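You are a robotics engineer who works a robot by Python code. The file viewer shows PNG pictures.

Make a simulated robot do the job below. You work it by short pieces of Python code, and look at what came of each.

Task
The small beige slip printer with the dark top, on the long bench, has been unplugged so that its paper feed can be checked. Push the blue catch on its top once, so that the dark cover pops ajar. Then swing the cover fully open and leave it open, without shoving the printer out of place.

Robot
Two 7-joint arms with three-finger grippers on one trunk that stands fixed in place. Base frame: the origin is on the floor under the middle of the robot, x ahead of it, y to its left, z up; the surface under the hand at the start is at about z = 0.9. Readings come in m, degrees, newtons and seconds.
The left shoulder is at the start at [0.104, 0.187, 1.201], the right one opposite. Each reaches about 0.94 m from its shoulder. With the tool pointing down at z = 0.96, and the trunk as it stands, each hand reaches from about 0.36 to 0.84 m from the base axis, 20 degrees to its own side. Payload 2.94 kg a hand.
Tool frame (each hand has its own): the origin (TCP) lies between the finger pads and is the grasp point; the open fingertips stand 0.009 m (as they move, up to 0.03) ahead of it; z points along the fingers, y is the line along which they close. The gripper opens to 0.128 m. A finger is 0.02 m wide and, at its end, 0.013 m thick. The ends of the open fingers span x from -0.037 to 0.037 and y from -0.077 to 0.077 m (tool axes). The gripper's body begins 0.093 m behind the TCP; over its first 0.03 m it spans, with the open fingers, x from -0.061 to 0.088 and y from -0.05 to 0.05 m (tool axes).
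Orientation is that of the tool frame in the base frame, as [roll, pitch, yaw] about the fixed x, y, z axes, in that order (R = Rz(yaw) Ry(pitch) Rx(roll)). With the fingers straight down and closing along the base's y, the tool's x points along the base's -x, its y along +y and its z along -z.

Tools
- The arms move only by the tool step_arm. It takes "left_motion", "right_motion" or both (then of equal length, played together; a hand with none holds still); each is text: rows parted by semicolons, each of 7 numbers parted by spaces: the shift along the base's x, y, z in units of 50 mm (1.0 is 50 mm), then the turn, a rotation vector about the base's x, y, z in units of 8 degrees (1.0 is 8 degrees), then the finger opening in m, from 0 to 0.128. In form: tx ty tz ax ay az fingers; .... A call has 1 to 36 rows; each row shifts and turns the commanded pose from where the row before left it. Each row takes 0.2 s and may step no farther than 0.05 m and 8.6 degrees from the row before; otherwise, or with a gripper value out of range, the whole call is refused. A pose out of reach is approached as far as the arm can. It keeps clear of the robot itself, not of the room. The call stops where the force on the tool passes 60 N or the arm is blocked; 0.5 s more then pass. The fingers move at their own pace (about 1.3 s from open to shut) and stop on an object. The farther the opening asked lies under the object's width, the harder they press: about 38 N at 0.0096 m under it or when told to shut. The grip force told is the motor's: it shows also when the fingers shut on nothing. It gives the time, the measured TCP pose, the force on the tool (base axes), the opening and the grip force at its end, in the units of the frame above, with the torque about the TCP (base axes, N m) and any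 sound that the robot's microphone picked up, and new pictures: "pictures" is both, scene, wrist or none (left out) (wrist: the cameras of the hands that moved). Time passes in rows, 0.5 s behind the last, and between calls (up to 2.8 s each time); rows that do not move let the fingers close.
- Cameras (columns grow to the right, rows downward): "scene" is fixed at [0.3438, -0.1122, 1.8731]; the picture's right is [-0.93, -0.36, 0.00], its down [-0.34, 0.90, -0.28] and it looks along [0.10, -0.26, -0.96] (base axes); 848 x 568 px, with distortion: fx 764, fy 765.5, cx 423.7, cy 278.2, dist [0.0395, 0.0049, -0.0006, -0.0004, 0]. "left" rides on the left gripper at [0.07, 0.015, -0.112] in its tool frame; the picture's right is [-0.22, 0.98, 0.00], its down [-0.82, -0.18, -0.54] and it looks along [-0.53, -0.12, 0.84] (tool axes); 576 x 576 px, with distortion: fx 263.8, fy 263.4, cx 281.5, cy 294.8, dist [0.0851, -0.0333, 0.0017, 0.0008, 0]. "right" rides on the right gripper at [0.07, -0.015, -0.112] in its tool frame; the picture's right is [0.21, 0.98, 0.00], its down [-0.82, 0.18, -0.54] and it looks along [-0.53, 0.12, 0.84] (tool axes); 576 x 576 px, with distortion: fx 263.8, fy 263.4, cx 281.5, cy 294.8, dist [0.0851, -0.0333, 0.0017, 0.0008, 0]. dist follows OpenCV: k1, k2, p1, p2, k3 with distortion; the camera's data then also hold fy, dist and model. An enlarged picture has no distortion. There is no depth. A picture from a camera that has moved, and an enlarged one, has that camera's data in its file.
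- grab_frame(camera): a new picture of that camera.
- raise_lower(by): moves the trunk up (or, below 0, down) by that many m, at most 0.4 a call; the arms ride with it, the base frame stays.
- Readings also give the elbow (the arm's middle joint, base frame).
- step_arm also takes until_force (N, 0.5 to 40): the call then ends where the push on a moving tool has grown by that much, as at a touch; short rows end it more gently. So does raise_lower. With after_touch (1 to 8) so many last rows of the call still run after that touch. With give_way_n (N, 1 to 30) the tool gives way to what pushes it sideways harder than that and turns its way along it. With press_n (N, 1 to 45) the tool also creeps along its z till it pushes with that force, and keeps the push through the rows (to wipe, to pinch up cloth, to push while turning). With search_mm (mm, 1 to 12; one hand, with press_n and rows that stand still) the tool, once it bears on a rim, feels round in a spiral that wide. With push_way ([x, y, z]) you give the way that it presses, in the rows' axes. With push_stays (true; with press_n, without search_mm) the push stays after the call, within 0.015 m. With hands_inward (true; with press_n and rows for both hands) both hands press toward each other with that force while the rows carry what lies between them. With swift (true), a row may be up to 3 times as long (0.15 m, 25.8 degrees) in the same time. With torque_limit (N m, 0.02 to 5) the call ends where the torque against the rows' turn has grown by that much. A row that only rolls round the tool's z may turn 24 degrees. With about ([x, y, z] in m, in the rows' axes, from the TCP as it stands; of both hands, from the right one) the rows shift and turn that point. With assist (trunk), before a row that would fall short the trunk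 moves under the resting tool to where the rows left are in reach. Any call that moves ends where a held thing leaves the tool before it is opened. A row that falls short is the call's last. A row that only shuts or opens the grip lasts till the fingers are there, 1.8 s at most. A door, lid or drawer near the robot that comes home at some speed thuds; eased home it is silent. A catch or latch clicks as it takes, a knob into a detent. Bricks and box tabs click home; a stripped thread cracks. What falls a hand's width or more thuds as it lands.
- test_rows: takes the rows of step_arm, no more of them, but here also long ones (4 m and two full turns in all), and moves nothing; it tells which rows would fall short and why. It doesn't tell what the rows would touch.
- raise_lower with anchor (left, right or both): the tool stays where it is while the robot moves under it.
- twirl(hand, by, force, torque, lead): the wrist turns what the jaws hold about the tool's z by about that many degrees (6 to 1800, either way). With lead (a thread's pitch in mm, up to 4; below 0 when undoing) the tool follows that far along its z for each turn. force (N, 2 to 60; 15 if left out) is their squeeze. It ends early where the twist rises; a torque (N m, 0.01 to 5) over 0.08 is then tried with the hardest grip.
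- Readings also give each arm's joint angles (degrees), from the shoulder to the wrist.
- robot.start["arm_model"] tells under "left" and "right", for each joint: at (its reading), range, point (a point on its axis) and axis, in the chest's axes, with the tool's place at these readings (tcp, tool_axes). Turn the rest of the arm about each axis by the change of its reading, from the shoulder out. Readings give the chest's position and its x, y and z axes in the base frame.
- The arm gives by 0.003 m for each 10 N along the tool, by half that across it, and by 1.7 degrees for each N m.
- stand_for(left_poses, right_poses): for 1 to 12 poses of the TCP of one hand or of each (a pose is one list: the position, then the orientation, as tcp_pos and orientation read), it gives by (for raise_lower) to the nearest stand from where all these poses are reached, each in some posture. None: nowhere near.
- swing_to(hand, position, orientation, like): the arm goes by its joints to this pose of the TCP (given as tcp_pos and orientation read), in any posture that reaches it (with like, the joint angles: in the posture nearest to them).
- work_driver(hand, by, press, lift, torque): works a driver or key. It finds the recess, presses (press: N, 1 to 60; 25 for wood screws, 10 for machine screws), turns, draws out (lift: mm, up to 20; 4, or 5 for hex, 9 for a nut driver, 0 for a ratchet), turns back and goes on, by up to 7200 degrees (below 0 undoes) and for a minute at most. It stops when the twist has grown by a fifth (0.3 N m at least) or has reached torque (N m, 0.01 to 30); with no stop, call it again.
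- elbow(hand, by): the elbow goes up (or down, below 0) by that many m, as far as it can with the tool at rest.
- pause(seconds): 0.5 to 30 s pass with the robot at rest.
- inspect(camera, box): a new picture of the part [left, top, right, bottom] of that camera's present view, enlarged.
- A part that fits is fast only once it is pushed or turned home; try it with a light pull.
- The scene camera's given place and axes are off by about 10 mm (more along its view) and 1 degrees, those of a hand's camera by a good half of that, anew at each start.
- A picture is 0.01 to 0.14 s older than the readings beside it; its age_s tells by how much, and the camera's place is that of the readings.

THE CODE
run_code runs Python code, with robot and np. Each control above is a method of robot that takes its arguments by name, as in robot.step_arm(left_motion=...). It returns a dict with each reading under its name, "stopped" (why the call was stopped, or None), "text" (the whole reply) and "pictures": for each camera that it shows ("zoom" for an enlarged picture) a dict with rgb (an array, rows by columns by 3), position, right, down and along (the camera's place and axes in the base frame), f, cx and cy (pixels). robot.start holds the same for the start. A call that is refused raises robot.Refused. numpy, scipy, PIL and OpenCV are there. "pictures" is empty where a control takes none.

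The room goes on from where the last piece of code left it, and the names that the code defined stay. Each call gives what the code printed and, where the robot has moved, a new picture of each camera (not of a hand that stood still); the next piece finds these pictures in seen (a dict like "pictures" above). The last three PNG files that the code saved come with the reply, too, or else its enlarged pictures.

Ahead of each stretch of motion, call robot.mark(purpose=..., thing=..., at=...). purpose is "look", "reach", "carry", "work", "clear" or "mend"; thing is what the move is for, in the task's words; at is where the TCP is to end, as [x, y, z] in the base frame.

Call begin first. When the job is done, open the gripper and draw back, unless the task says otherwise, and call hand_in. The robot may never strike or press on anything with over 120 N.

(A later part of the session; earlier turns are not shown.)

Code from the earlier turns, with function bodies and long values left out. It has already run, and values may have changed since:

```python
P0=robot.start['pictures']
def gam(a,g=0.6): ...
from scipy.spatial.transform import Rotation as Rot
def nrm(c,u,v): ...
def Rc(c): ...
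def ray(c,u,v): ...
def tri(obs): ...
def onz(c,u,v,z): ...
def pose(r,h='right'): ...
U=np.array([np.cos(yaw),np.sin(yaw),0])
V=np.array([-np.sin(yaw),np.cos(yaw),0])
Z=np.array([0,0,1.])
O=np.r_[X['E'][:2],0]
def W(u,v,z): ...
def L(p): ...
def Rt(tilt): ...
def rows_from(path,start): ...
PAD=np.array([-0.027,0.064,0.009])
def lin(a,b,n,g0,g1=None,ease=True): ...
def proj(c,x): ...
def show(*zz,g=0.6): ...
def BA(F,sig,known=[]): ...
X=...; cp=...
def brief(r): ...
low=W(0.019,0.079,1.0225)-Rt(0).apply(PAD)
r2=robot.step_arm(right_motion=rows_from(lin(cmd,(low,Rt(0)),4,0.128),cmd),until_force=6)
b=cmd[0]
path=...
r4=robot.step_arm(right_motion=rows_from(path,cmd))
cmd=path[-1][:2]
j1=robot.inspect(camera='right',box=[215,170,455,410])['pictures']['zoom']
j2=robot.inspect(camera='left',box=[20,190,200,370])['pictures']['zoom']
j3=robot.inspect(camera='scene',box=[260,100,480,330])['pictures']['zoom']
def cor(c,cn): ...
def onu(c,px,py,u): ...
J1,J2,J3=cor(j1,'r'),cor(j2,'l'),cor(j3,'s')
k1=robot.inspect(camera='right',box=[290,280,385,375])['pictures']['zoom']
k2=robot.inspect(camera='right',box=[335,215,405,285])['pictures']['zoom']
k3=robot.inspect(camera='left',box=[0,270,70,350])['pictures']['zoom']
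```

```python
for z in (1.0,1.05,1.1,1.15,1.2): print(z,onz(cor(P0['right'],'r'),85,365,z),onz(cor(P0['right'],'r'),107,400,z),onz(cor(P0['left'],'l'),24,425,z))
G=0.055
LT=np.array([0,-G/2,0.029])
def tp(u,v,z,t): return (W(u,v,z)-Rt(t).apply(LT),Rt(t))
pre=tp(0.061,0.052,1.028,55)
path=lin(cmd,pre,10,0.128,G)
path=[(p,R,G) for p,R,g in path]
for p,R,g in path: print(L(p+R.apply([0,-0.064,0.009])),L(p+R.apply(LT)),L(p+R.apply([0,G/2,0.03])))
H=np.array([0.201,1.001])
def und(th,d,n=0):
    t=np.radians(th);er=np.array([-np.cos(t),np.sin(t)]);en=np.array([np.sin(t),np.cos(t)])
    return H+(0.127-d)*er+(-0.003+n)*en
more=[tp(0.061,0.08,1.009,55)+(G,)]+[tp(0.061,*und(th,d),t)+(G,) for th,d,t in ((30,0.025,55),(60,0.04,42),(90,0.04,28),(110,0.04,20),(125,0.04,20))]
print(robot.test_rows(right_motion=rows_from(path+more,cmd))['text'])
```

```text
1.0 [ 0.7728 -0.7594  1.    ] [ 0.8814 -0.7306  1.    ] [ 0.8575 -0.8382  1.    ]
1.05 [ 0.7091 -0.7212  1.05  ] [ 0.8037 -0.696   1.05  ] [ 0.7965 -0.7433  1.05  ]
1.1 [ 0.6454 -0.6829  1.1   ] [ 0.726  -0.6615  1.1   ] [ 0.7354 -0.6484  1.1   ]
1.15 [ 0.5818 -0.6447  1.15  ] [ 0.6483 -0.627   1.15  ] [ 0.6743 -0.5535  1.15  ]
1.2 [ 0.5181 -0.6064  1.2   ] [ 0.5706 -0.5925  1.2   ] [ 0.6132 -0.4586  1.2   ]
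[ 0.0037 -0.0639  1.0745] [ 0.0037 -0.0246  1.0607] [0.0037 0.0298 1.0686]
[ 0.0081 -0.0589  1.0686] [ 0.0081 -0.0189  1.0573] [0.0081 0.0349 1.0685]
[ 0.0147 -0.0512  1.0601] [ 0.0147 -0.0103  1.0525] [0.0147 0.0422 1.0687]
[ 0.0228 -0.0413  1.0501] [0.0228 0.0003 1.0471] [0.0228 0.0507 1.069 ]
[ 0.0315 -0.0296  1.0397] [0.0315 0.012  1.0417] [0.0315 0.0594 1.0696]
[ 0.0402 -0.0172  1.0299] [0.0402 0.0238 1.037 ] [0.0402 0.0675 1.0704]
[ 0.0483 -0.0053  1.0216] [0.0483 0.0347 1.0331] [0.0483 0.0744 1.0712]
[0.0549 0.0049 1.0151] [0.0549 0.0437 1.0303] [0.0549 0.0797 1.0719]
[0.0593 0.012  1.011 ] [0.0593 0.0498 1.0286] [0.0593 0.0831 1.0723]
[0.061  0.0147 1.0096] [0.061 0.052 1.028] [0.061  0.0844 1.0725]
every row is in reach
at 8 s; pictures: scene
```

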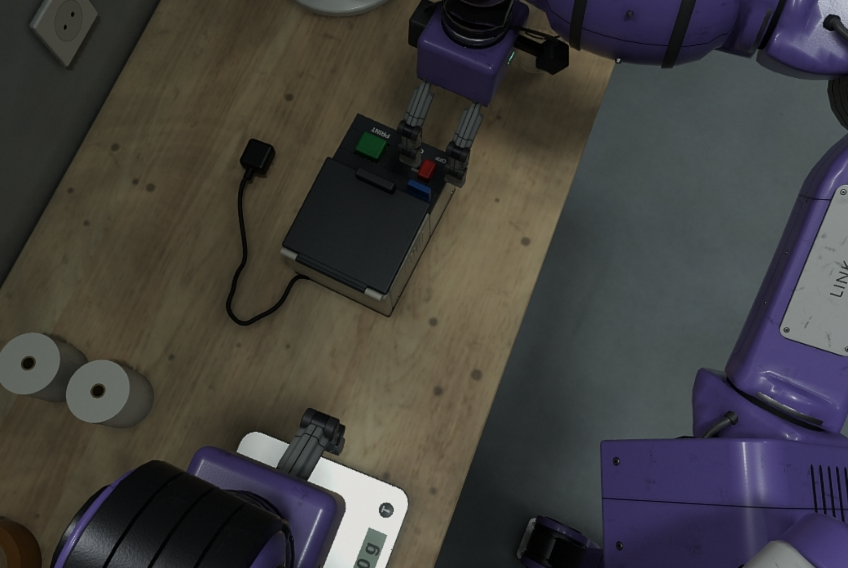

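```python
pre=tp(0.061,0.053,1.029,55)
path=[(p,R,G) for p,R,g in lin(cmd,pre,11,G)]
robot.mark(purpose='reach',thing='dark cover',at=pre[0].tolist())
r5=robot.step_arm(right_motion=rows_from(path,cmd));cmd=pre
PAD=LT
brief(r5)
m1=robot.inspect(camera='right',box=[150,170,370,390])['pictures']['zoom'];m2=robot.inspect(camera='left',box=[10,235,110,335])['pictures']['zoom'];m3=robot.inspect(camera='scene',box=[330,110,460,210])['pictures']['zoom']
show(m1,m2,m3,g=0.5)
```

```text
stopped None tcp [0.0629 0.045  1.0663] pad [0.0629 0.053  1.0271] F [-0.8232 -0.9707 -0.5   ] gap 0.0552
['clock: 10.8', 'right_tcp_pos: [0.5082, -0.4539, 1.0663]', 'right_orientation: [125.1, -0.1, 175.3]', 'right_wrist_force: [-0.9, -0.9, -0.5]', 'right_torque: [-0.01, 0.02, -0.01]', 'right_finger_gap: 0.0552', 'right_grasp_force: 0.0', 'right_joint angles: [48.7, 107.3, -35.4, 72.1, 163.9, -90.7, -14.1]', 'right_elbow: [0.1734, -0.5423, 1.2567]', "right joints allow a turn about the tool's z of: [180.0, -160.0]"]
0 (576, 576, 3) {'position': array([ 0.4298, -0.5491,  1.1177]), 'f': 699.2, 'cx': 343.0, 'cy': 326.3}
1 (576, 576, 3) {'position': array([ 0.3414, -0.0304,  1.4236]), 'f': 1561.4, 'cx': 1547.4, 'cy': 345.3}
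2 (572, 848, 3) {'position': array([ 0.3438, -0.1122,  1.8731]), 'f': 4389.6, 'cx': 588.4, 'cy': 962.3}
at 11 s; pictures: scene, right, v0.png, v1.png, v2.png
```

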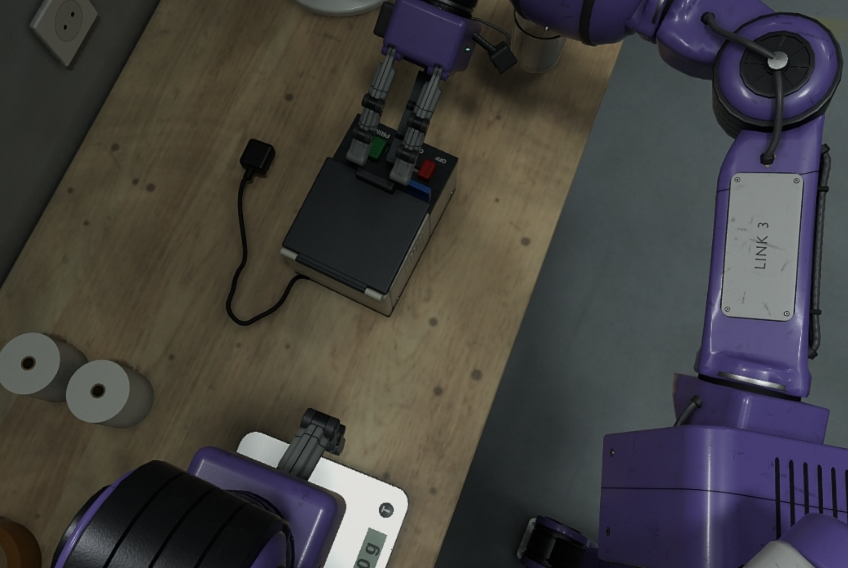

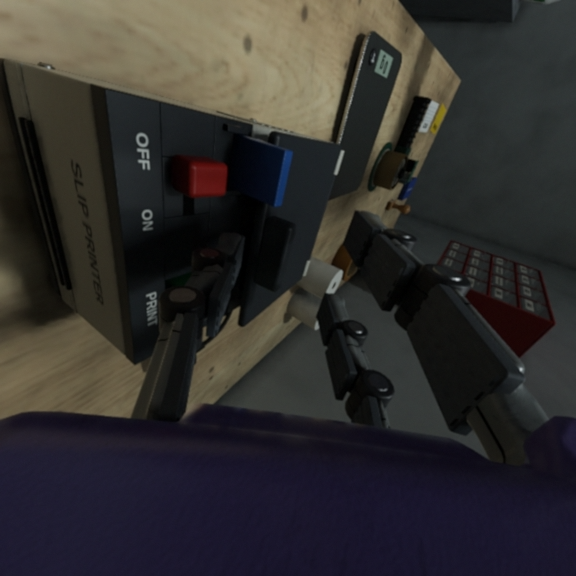

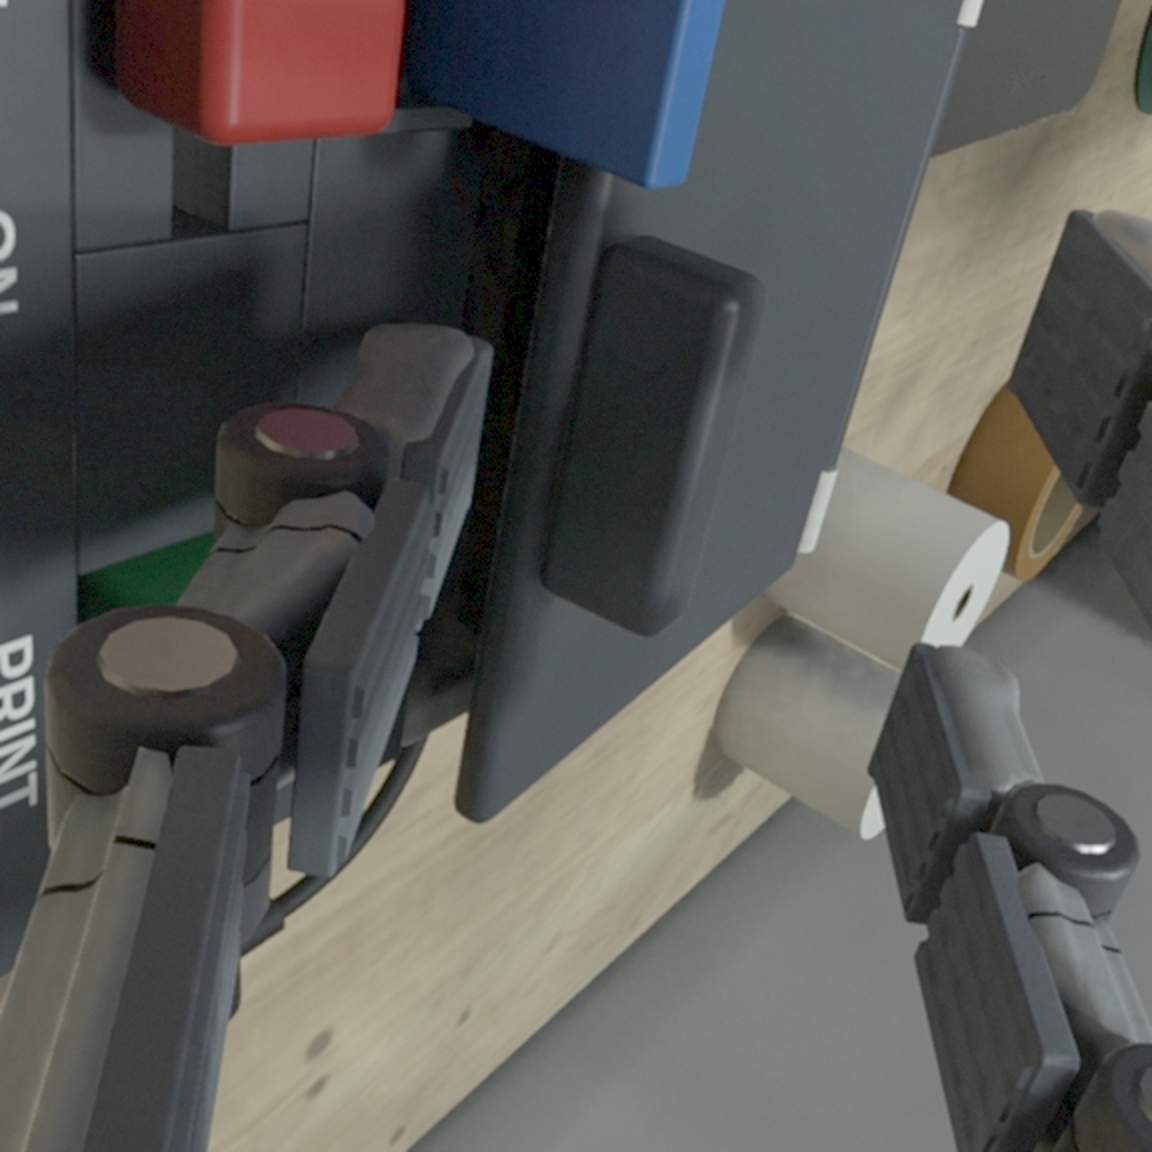

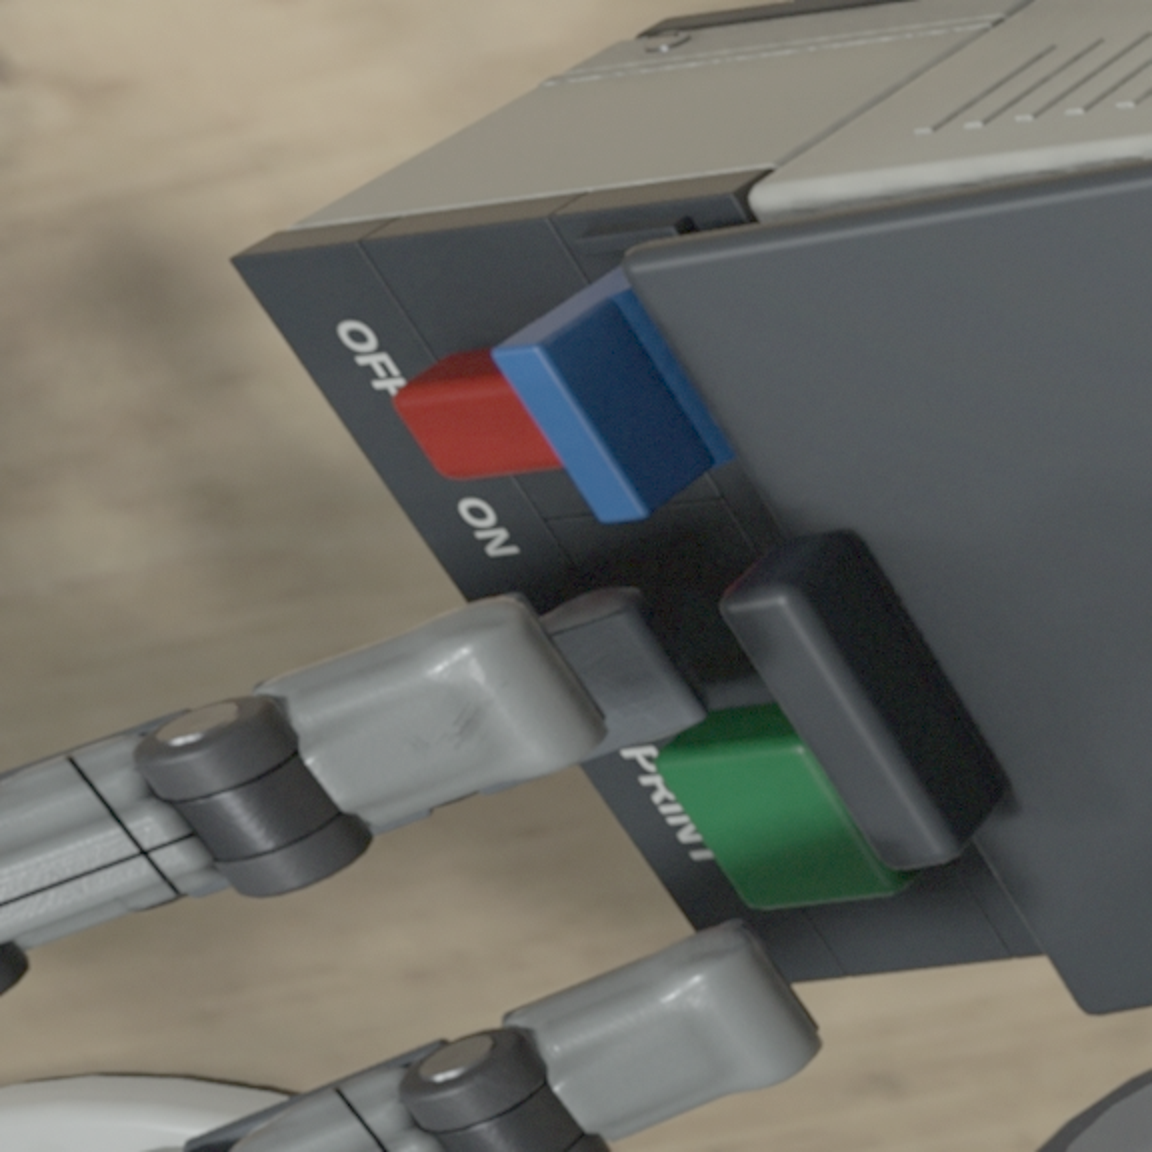

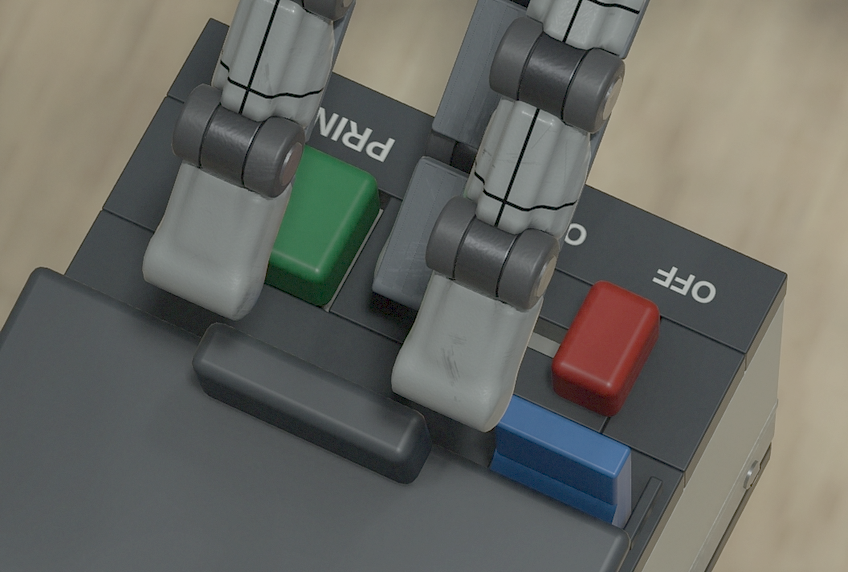

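```python
m4=robot.inspect(camera='right',box=[90,70,310,290])['pictures']['zoom']
M1,M2,M3=cor(m1,'r'),cor(m2,'l'),cor(m3,'s')
N={'tipn':[('q',m1,247,173),('l',m2,318,303)],'tipf':[('q',m1,236.5,252.5),('l',m2,353,356.5),('s',m3,373,290)],
'C':[('q',m1,323,95),('l',m2,301,261.5)],'D':[('q',m1,344,92),('l',m2,324.5,259.5)],'seam3':[('q',m1,37.5,127.5),('l',m2,273,260)],'seam4':[('q',m1,154,111),('l',m2,361,249)],
'cov':[('q',m1,236,409),('l',m2,545,506),('s',m3,37,267)],'kn1':[('q',m1,538,411),('l',m2,227,527),('s',m3,292,166)]}
for n,o in N.items():
    x,e=tri([(cor(c,'r' if cn=='q' else cn),u,v) for cn,c,u,v in o]);print(n,L(x),e,L(X[n]) if n in X else '')
def onv(c,px,py,v):
    p,d=ray(c,px,py);return L(p+d*(v-(p-O)@V)/(d@V))
print('under edge',[onv(M1,*q,0.0765) for q in ((262,190),(232,370))])
p5,R5=pose(r5)
for n,q,u in (('tip',(247,173),.053),('tipback',(236,167),.053),('bulge',(183,166),.054),('kn1',(153,215),.051),('kn1 back',(108,222),.053),('kn2',(84,327),.051),('kn2 back',(22,340),.053)):
    x=onu(M1,*q,u);print(n,x,R5.inv().apply(W(*x)-p5))
show(m4)
```

```text
tipn [0.0516 0.0534 1.0257] [np.float64(0.2), np.float64(0.2)] 
tipf [0.071  0.0532 1.0262] [np.float64(0.3), np.float64(0.6), np.float64(0.4)] 
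C [0.0335 0.0647 1.0338] [np.float64(0.3), np.float64(0.3)] [0.0338 0.064  1.0332]
D [0.0335 0.0722 1.0342] [np.float64(0.4), np.float64(0.4)] [0.0338 0.0712 1.0334]
seam3 [0.0474 0.0216 0.9988] [np.float64(0.2), np.float64(0.2)] [0.0477 0.0209 0.9984]
seam4 [0.0474 0.0512 0.9989] [np.float64(0.2), np.float64(0.2)] [0.048  0.0505 0.9983]
cov [0.1389 0.0759 1.0178] [np.float64(0.9), np.float64(0.2), np.float64(0.8)] 
kn1 [0.0773 0.0654 1.101 ] [np.float64(0.3), np.float64(0.2), np.float64(0.4)] 
under edge [array([0.0659, 0.0765, 1.0133]), array([0.1254, 0.0765, 1.0133])]
tip [0.053  0.0558 1.024 ] [ 0.0098 -0.0285  0.0331]
tipback [0.053  0.056  1.0205] [ 0.0098 -0.0312  0.0353]
bulge [0.054  0.047  1.0132] [ 0.0088 -0.0423  0.0321]
kn1 [0.051  0.0206 1.0323] [ 0.0119 -0.0418 -0.0004]
kn1 back [0.053  0.0148 1.0276] [ 0.0099 -0.0491 -0.0025]
kn2 [ 0.051  -0.01    1.0528] [ 0.0119 -0.0428 -0.0373]
kn2 back [ 0.053  -0.0162  1.0483] [ 0.0099 -0.0499 -0.0397]
0 (576, 576, 3) {'position': array([ 0.4298, -0.5491,  1.1177]), 'f': 709.9, 'cx': 499.3, 'cy': 586.0}
at 11 s; pictures: v0.png
```

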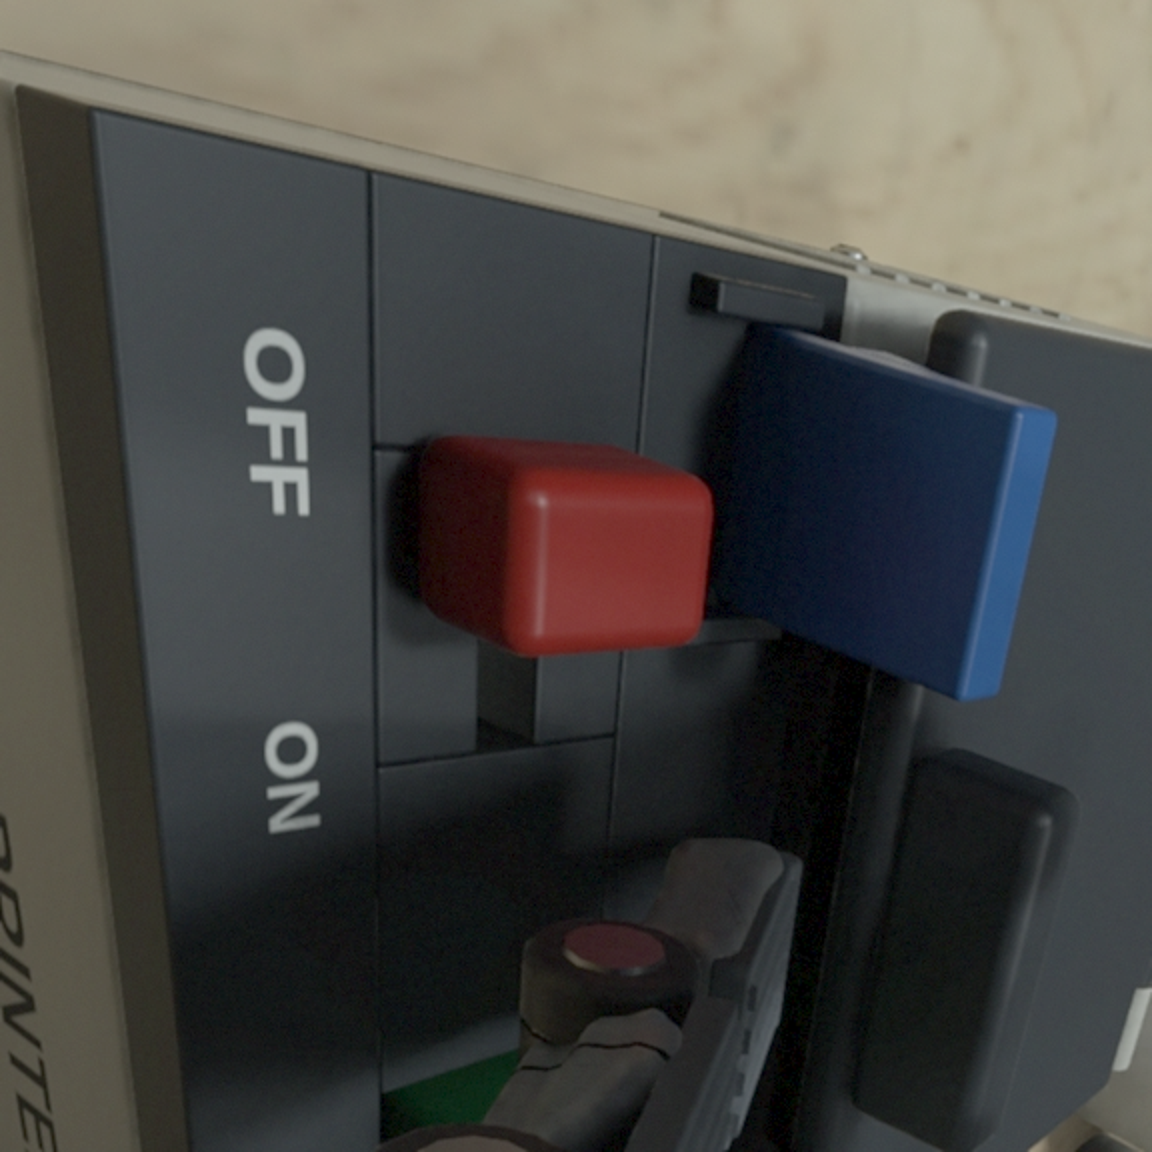

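```python
e1=tp(0.061,0.071,1.0138,55)
robot.mark(purpose='reach',thing='dark cover',at=e1[0].tolist())
r6=robot.step_arm(right_motion=rows_from(lin(cmd,e1,5,G),cmd),until_force=4)
if not r6['stopped']: cmd=e1
brief(r6)
n1=robot.inspect(camera='right',box=[160,160,340,340])['pictures']['zoom'];n3=robot.inspect(camera='scene',box=[330,110,460,210])['pictures']['zoom']
show(n1,n3,g=0.45)
```

```text
stopped None tcp [0.0625 0.0634 1.0531] pad [0.0625 0.0714 1.014 ] F [ 0.639  -0.4492  0.5   ] gap 0.0552
['clock: 12.3', 'right_tcp_pos: [0.5093, -0.4356, 1.0531]', 'right_orientation: [124.9, 0.0, 175.3]', 'right_wrist_force: [0.6, -0.5, 0.5]', 'right_torque: [0.02, 0.01, 0.0]', 'right_finger_gap: 0.0552', 'right_grasp_force: 0.1', 'right_joint angles: [47.8, 107.4, -35.8, 76.0, 164.4, -86.8, -14.3]', 'right_elbow: [0.1734, -0.5423, 1.2567]', "right joints allow a turn about the tool's z of: [180.0, -190.0]"]
0 (576, 576, 3) {'position': array([ 0.4323, -0.5313,  1.1042]), 'f': 855.0, 'cx': 387.4, 'cy': 429.8}
1 (572, 848, 3) {'position': array([ 0.3438, -0.1122,  1.8731]), 'f': 4389.6, 'cx': 588.4, 'cy': 962.3}
at 12 s; pictures: scene, right, v0.png, v1.png
```

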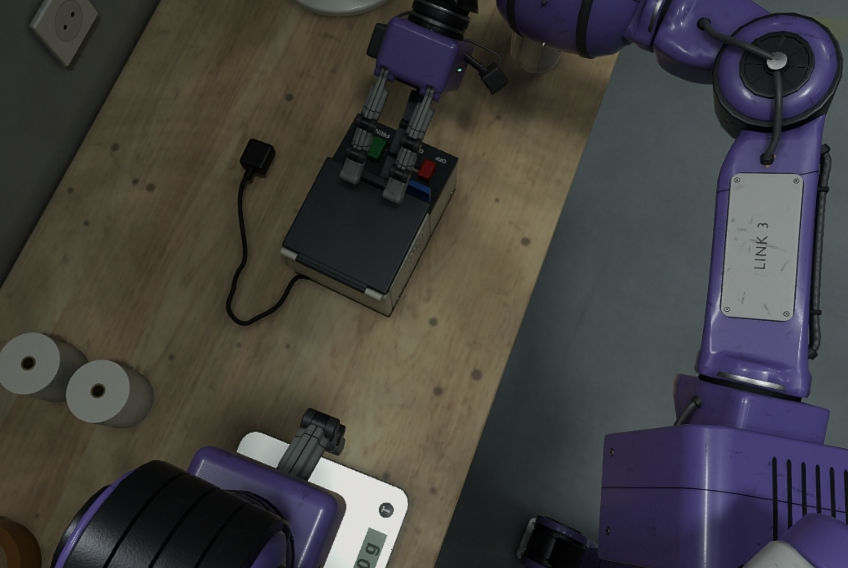

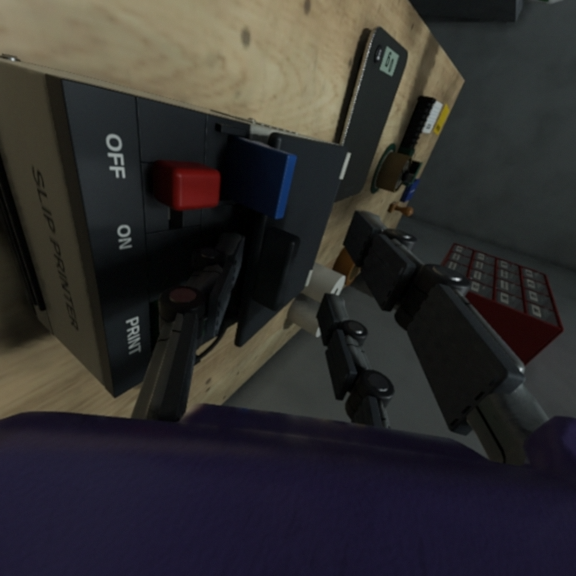

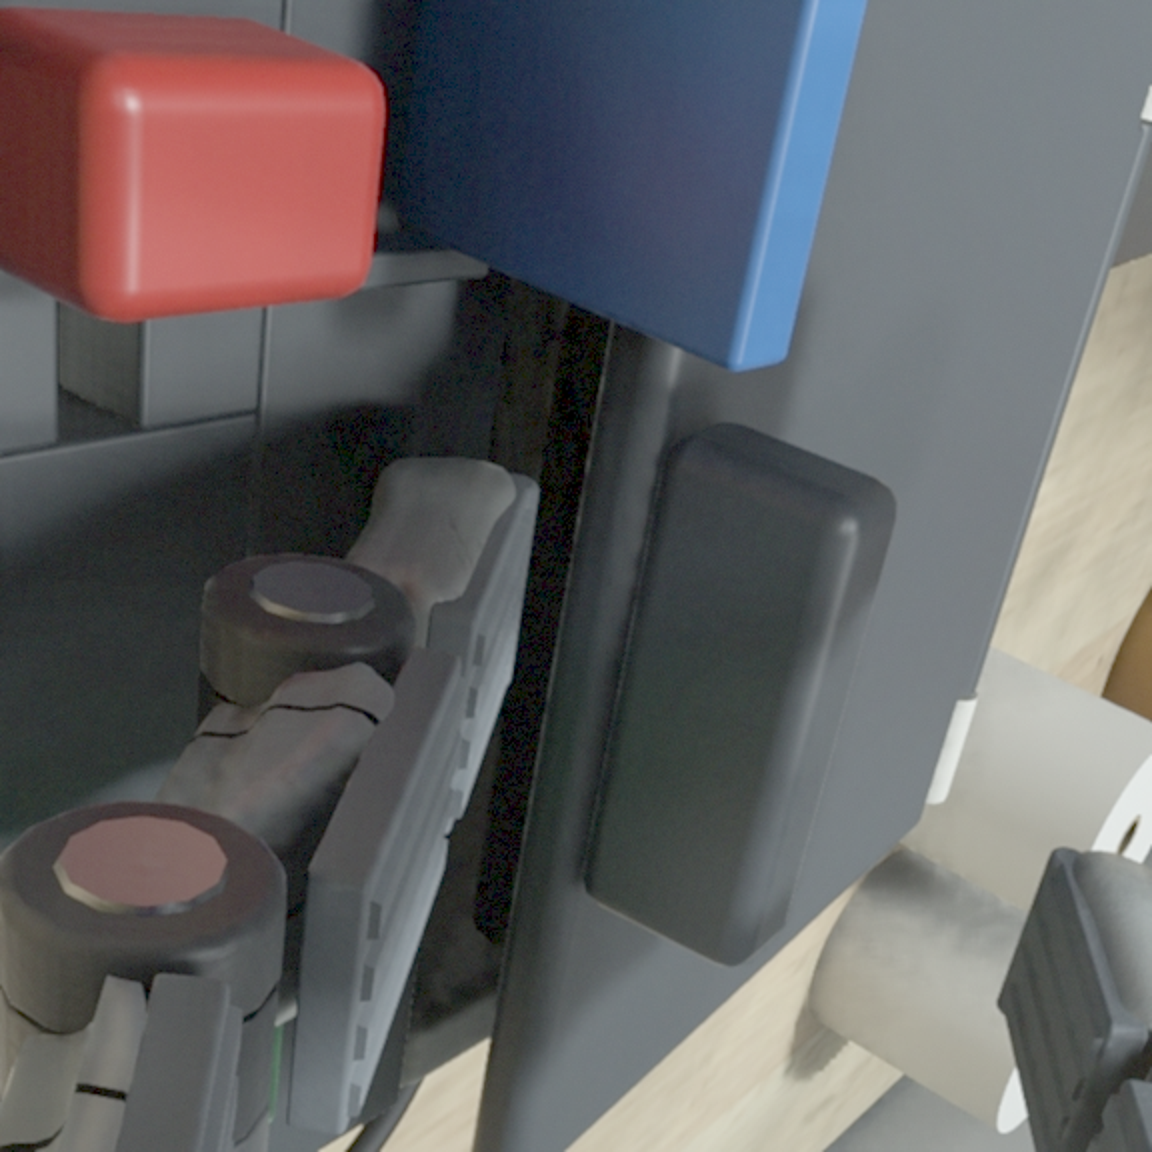

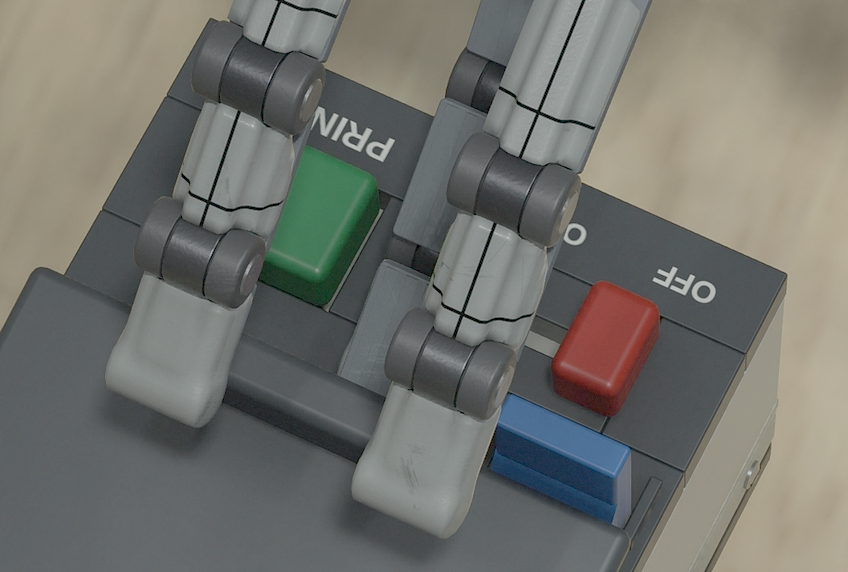

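```python
pts=[(0.073,1.0122),(0.076,1.0115),(0.079,1.0115),(0.082,1.0117),(0.085,1.0135),(0.0885,1.018)]
path=[tp(0.061,v,z,55)+(G,) for v,z in pts]
path+=[tp(0.061,*und(th,d,n),t)+(G,) for th,d,n,t in ((15,0.015,-0.003,55),(20,0.018,-0.003,55),(26,0.021,-0.002,54),(33,0.024,-0.001,52.5),(40,0.027,0,50))]
for p,R,g in path: print(L(p+R.apply(LT)))
robot.mark(purpose='work',thing='dark cover',at=path[-1][0].tolist())
r7=robot.step_arm(right_motion=rows_from(path,cmd),until_force=5)
if not r7['stopped']: cmd=path[-1][:2]
brief(r7)
n1=robot.inspect(camera='right',box=[130,110,390,370])['pictures']['zoom'];n2=robot.inspect(camera='left',box=[20,190,200,370])['pictures']['zoom'];n3=robot.inspect(camera='scene',box=[260,100,480,330])['pictures']['zoom']
show(n1,n2,n3,g=0.5)
```

```text
[0.061  0.073  1.0122]
[0.061  0.076  1.0115]
[0.061  0.079  1.0115]
[0.061  0.082  1.0117]
[0.061  0.085  1.0135]
[0.061  0.0885 1.018 ]
[0.061  0.0913 1.0242]
[0.061  0.0965 1.0326]
[0.061  0.1035 1.043 ]
[0.061  0.1124 1.0537]
[0.061  0.1225 1.063 ]
stopped stopped in row 7 (right hand): the force on the tool changed by as much as was asked; the commanded pose now lies on the row's line, as far along as the tool got tcp [0.0622 0.0759 1.052 ] pad [0.0621 0.0834 1.0127] F [-0.501  -2.4493  0.1   ] gap 0.0555
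['clock: 14.3', 'right_tcp_pos: [0.51, -0.4231, 1.052]', 'right_orientation: [125.7, -0.2, 175.3]', 'right_wrist_force: [-0.7, -2.4, 0.1]', 'right_torque: [-0.13, 0.02, -0.02]', 'right_finger_gap: 0.0555', 'right_grasp_force: 1.3', 'right_joint angles: [40.5, 107.7, -27.6, 78.5, 163.7, -84.6, -12.4]', 'right_elbow: [0.1748, -0.5404, 1.2583]', "right joints allow a turn about the tool's z of: [180.0, -190.0]", "stopped in row 7 (right hand): the force on the tool changed by as much as was asked; the commanded pose now lies on the row's line, as far along as the tool got"]
0 (576, 576, 3) {'position': array([ 0.4327, -0.5167,  1.1042]), 'f': 596.7, 'cx': 334.5, 'cy': 406.9}
1 (576, 576, 3) {'position': array([ 0.341 , -0.0308,  1.4231]), 'f': 855.8, 'cx': 823.1, 'cy': 335.2}
2 (572, 848, 3) {'position': array([ 0.3438, -0.1122,  1.8731]), 'f': 1907.5, 'cx': 557.5, 'cy': 442.7}
at 14 s; pictures: scene, right, v0.png, v1.png, v2.png
```

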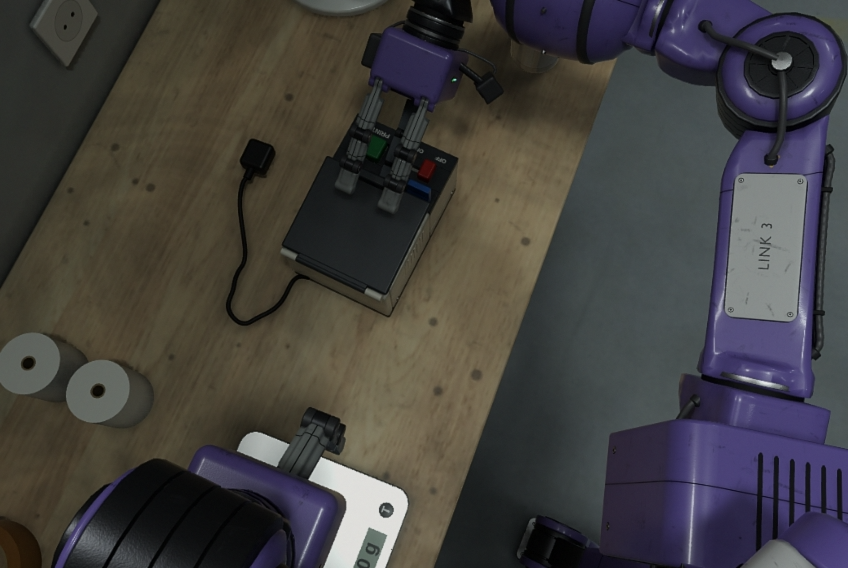

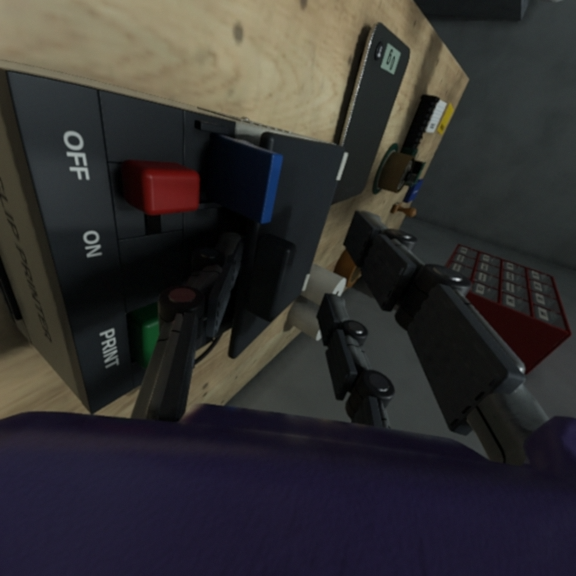

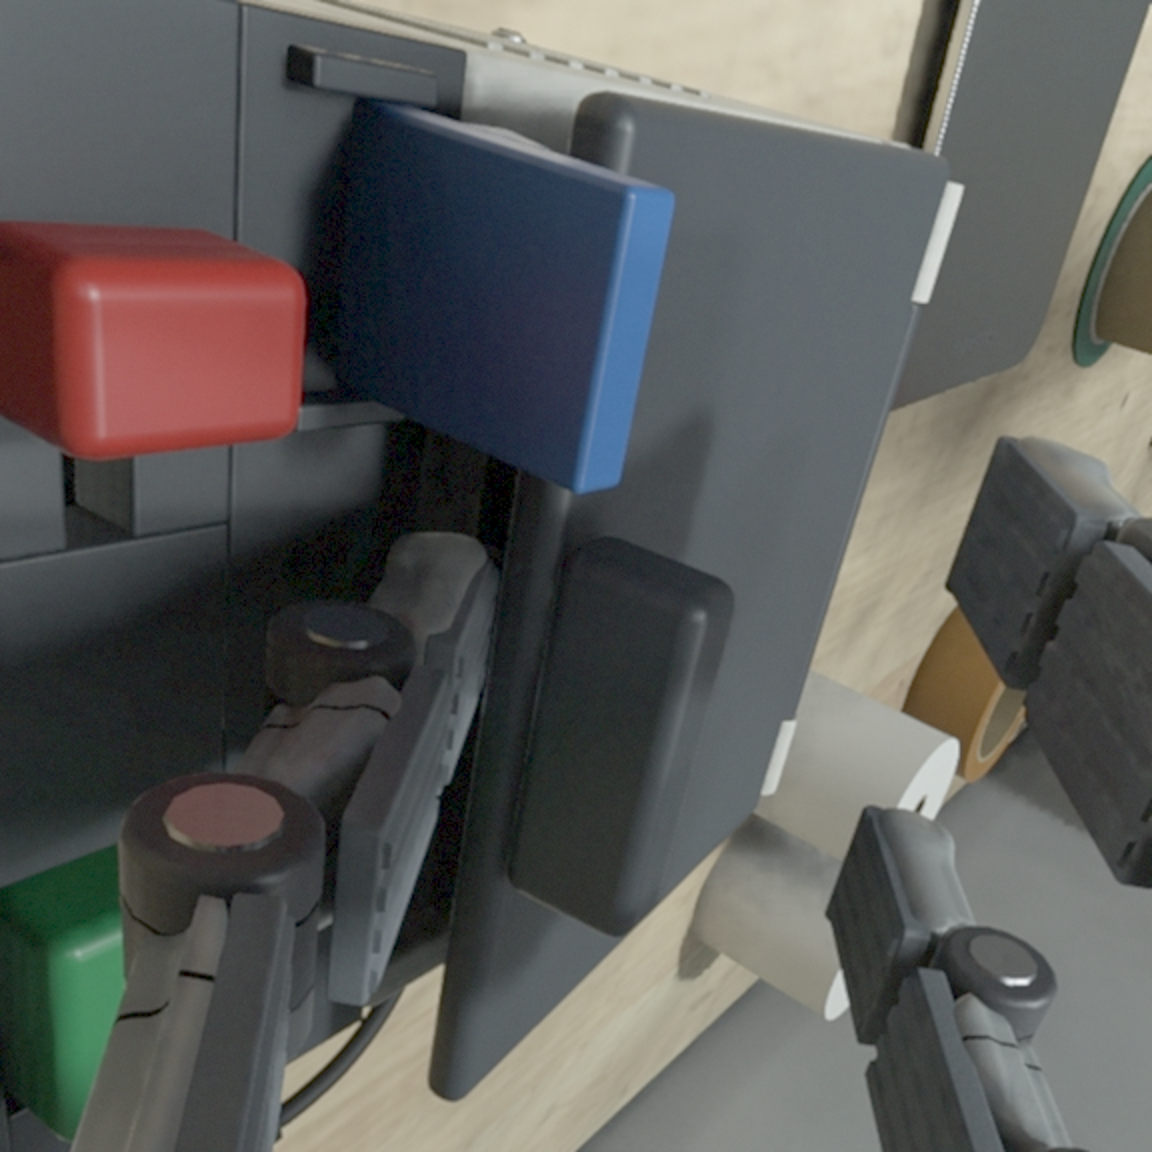

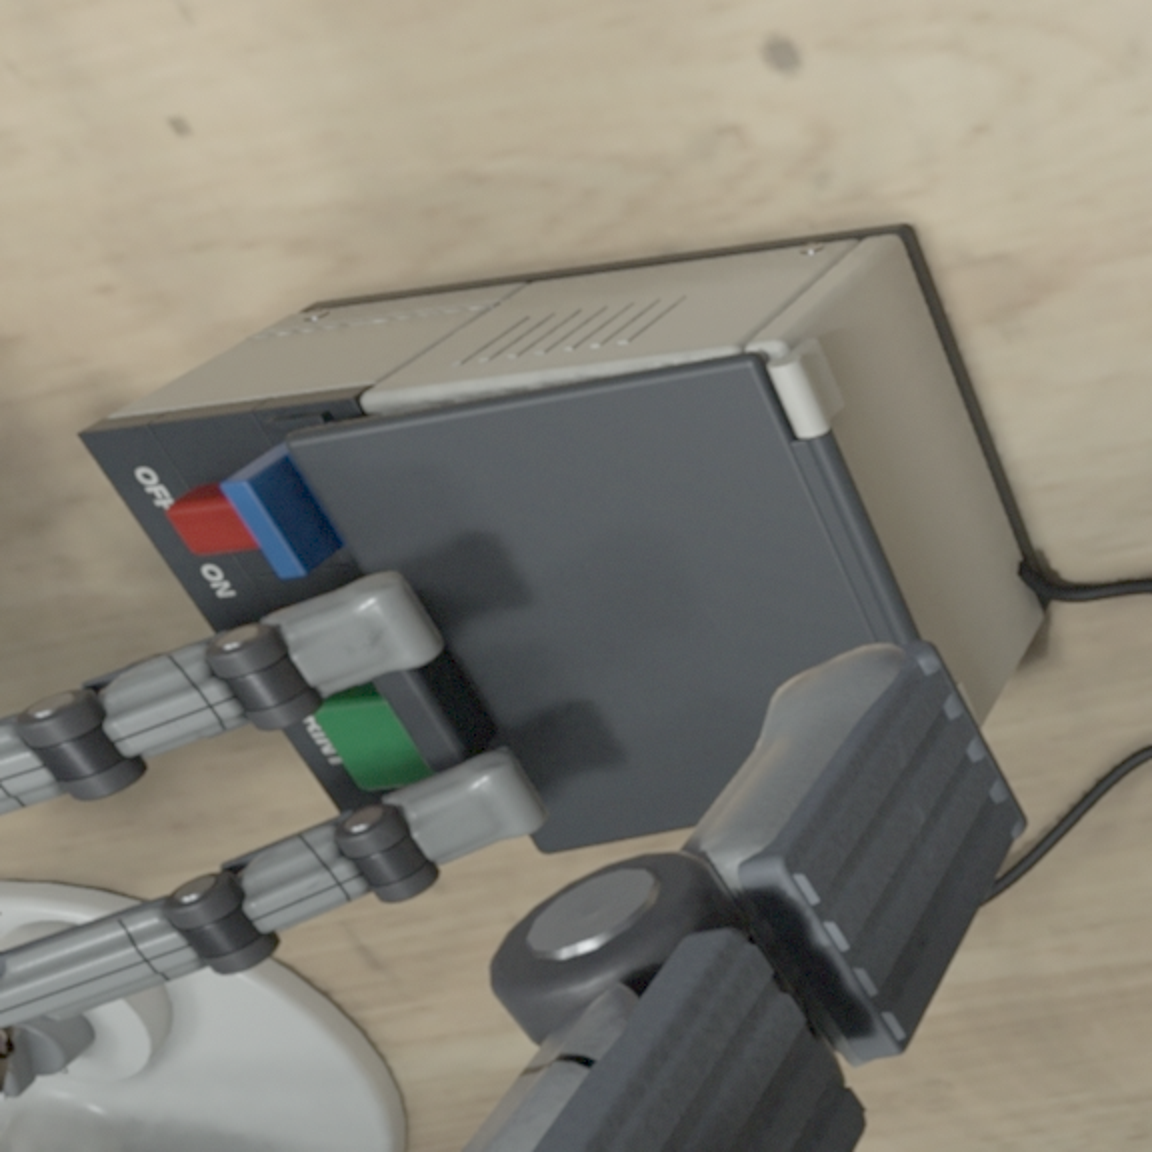

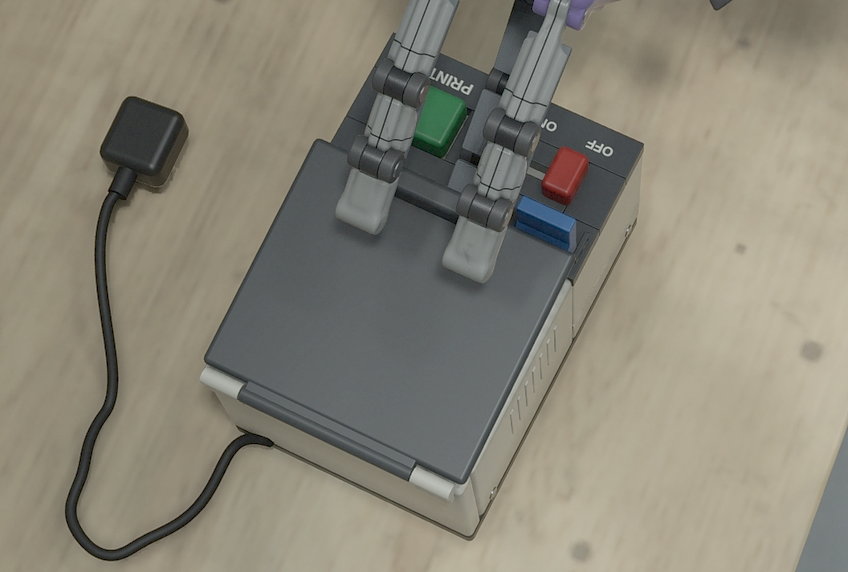

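```python
H=np.array([0.201,1.003])
def und(th,d,n=0):
    t=np.radians(th);er=np.array([-np.cos(t),np.sin(t)]);en=np.array([np.sin(t),np.cos(t)])
    return H+(0.127-d)*er+(-0.004+n)*en
t0=np.array([0.0842,1.0130]);cmd=tp(0.061,*t0,55)
off=t0-und(8,0)
path=[tp(0.061,*(und(th,d)+off),55)+(G,) for th,d in ((9.5,-0.0005),(11.5,-0.0007),(13.7,-0.0007),(15.9,-0.0006),(18.1,-0.0005),(20.3,-0.0003),(22.5,0),(24.7,0.0002),(26.9,0.0005),(29.1,0.001),(31.3,0.0016),(33.5,0.0023),(35.7,0.003),(37.8,0.004))]
for p,R,g in path: print(L(p+R.apply(LT)))
robot.mark(purpose='work',thing='dark cover',at=path[-1][0].tolist())
r8=robot.step_arm(right_motion=rows_from(path,cmd),until_force=5)
if not r8['stopped']: cmd=path[-1][:2]
brief(r8)
n1=robot.inspect(camera='right',box=[110,110,370,370])['pictures']['zoom'];n2=robot.inspect(camera='left',box=[20,190,200,370])['pictures']['zoom'];n3=robot.inspect(camera='scene',box=[260,100,480,330])['pictures']['zoom']
show(n1,n2,n3,g=0.5)
```

```text
[0.061  0.0841 1.0164]
[0.061  0.0846 1.0208]
[0.061  0.0855 1.0256]
[0.061  0.0867 1.0304]
[0.061  0.0881 1.0351]
[0.061  0.0897 1.0397]
[0.061  0.0917 1.0442]
[0.061  0.0937 1.0486]
[0.061  0.0959 1.053 ]
[0.061  0.0985 1.0571]
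[0.061  0.1013 1.061 ]
[0.061  0.1043 1.0648]
[0.061  0.1075 1.0684]
[0.061  0.1109 1.0715]
stopped stopped in row 4 (right hand): the force on the tool changed by as much as was asked; the commanded pose now lies on the row's line, as far along as the tool got tcp [0.063  0.077  1.0592] pad [0.0629 0.0844 1.0199] F [-0.4682 -2.8479  0.1   ] gap 0.0555
['clock: 15.5', 'right_tcp_pos: [0.5109, -0.4221, 1.0592]', 'right_orientation: [125.8, -0.2, 175.1]', 'right_wrist_force: [-0.7, -2.8, 0.1]', 'right_torque: [-0.09, 0.05, -0.03]', 'right_finger_gap: 0.0555', 'right_grasp_force: 1.4', 'right_joint angles: [33.2, 107.7, -18.9, 78.2, 163.3, -85.0, -11.2]', 'right_elbow: [0.1726, -0.5411, 1.2594]', "right joints allow a turn about the tool's z of: [180.0, -190.0]", "stopped in row 4 (right hand): the force on the tool changed by as much as was asked; the commanded pose now lies on the row's line, as far along as the tool got"]
0 (576, 576, 3) {'position': array([ 0.4324, -0.5162,  1.1111]), 'f': 597.5, 'cx': 377.7, 'cy': 406.9}
1 (576, 576, 3) {'position': array([ 0.341 , -0.0308,  1.4231]), 'f': 855.8, 'cx': 823.1, 'cy': 335.2}
2 (572, 848, 3) {'position': array([ 0.3438, -0.1122,  1.8731]), 'f': 1907.5, 'cx': 557.5, 'cy': 442.7}
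at 16 s; pictures: scene, right, v0.png, v1.png, v2.png
```

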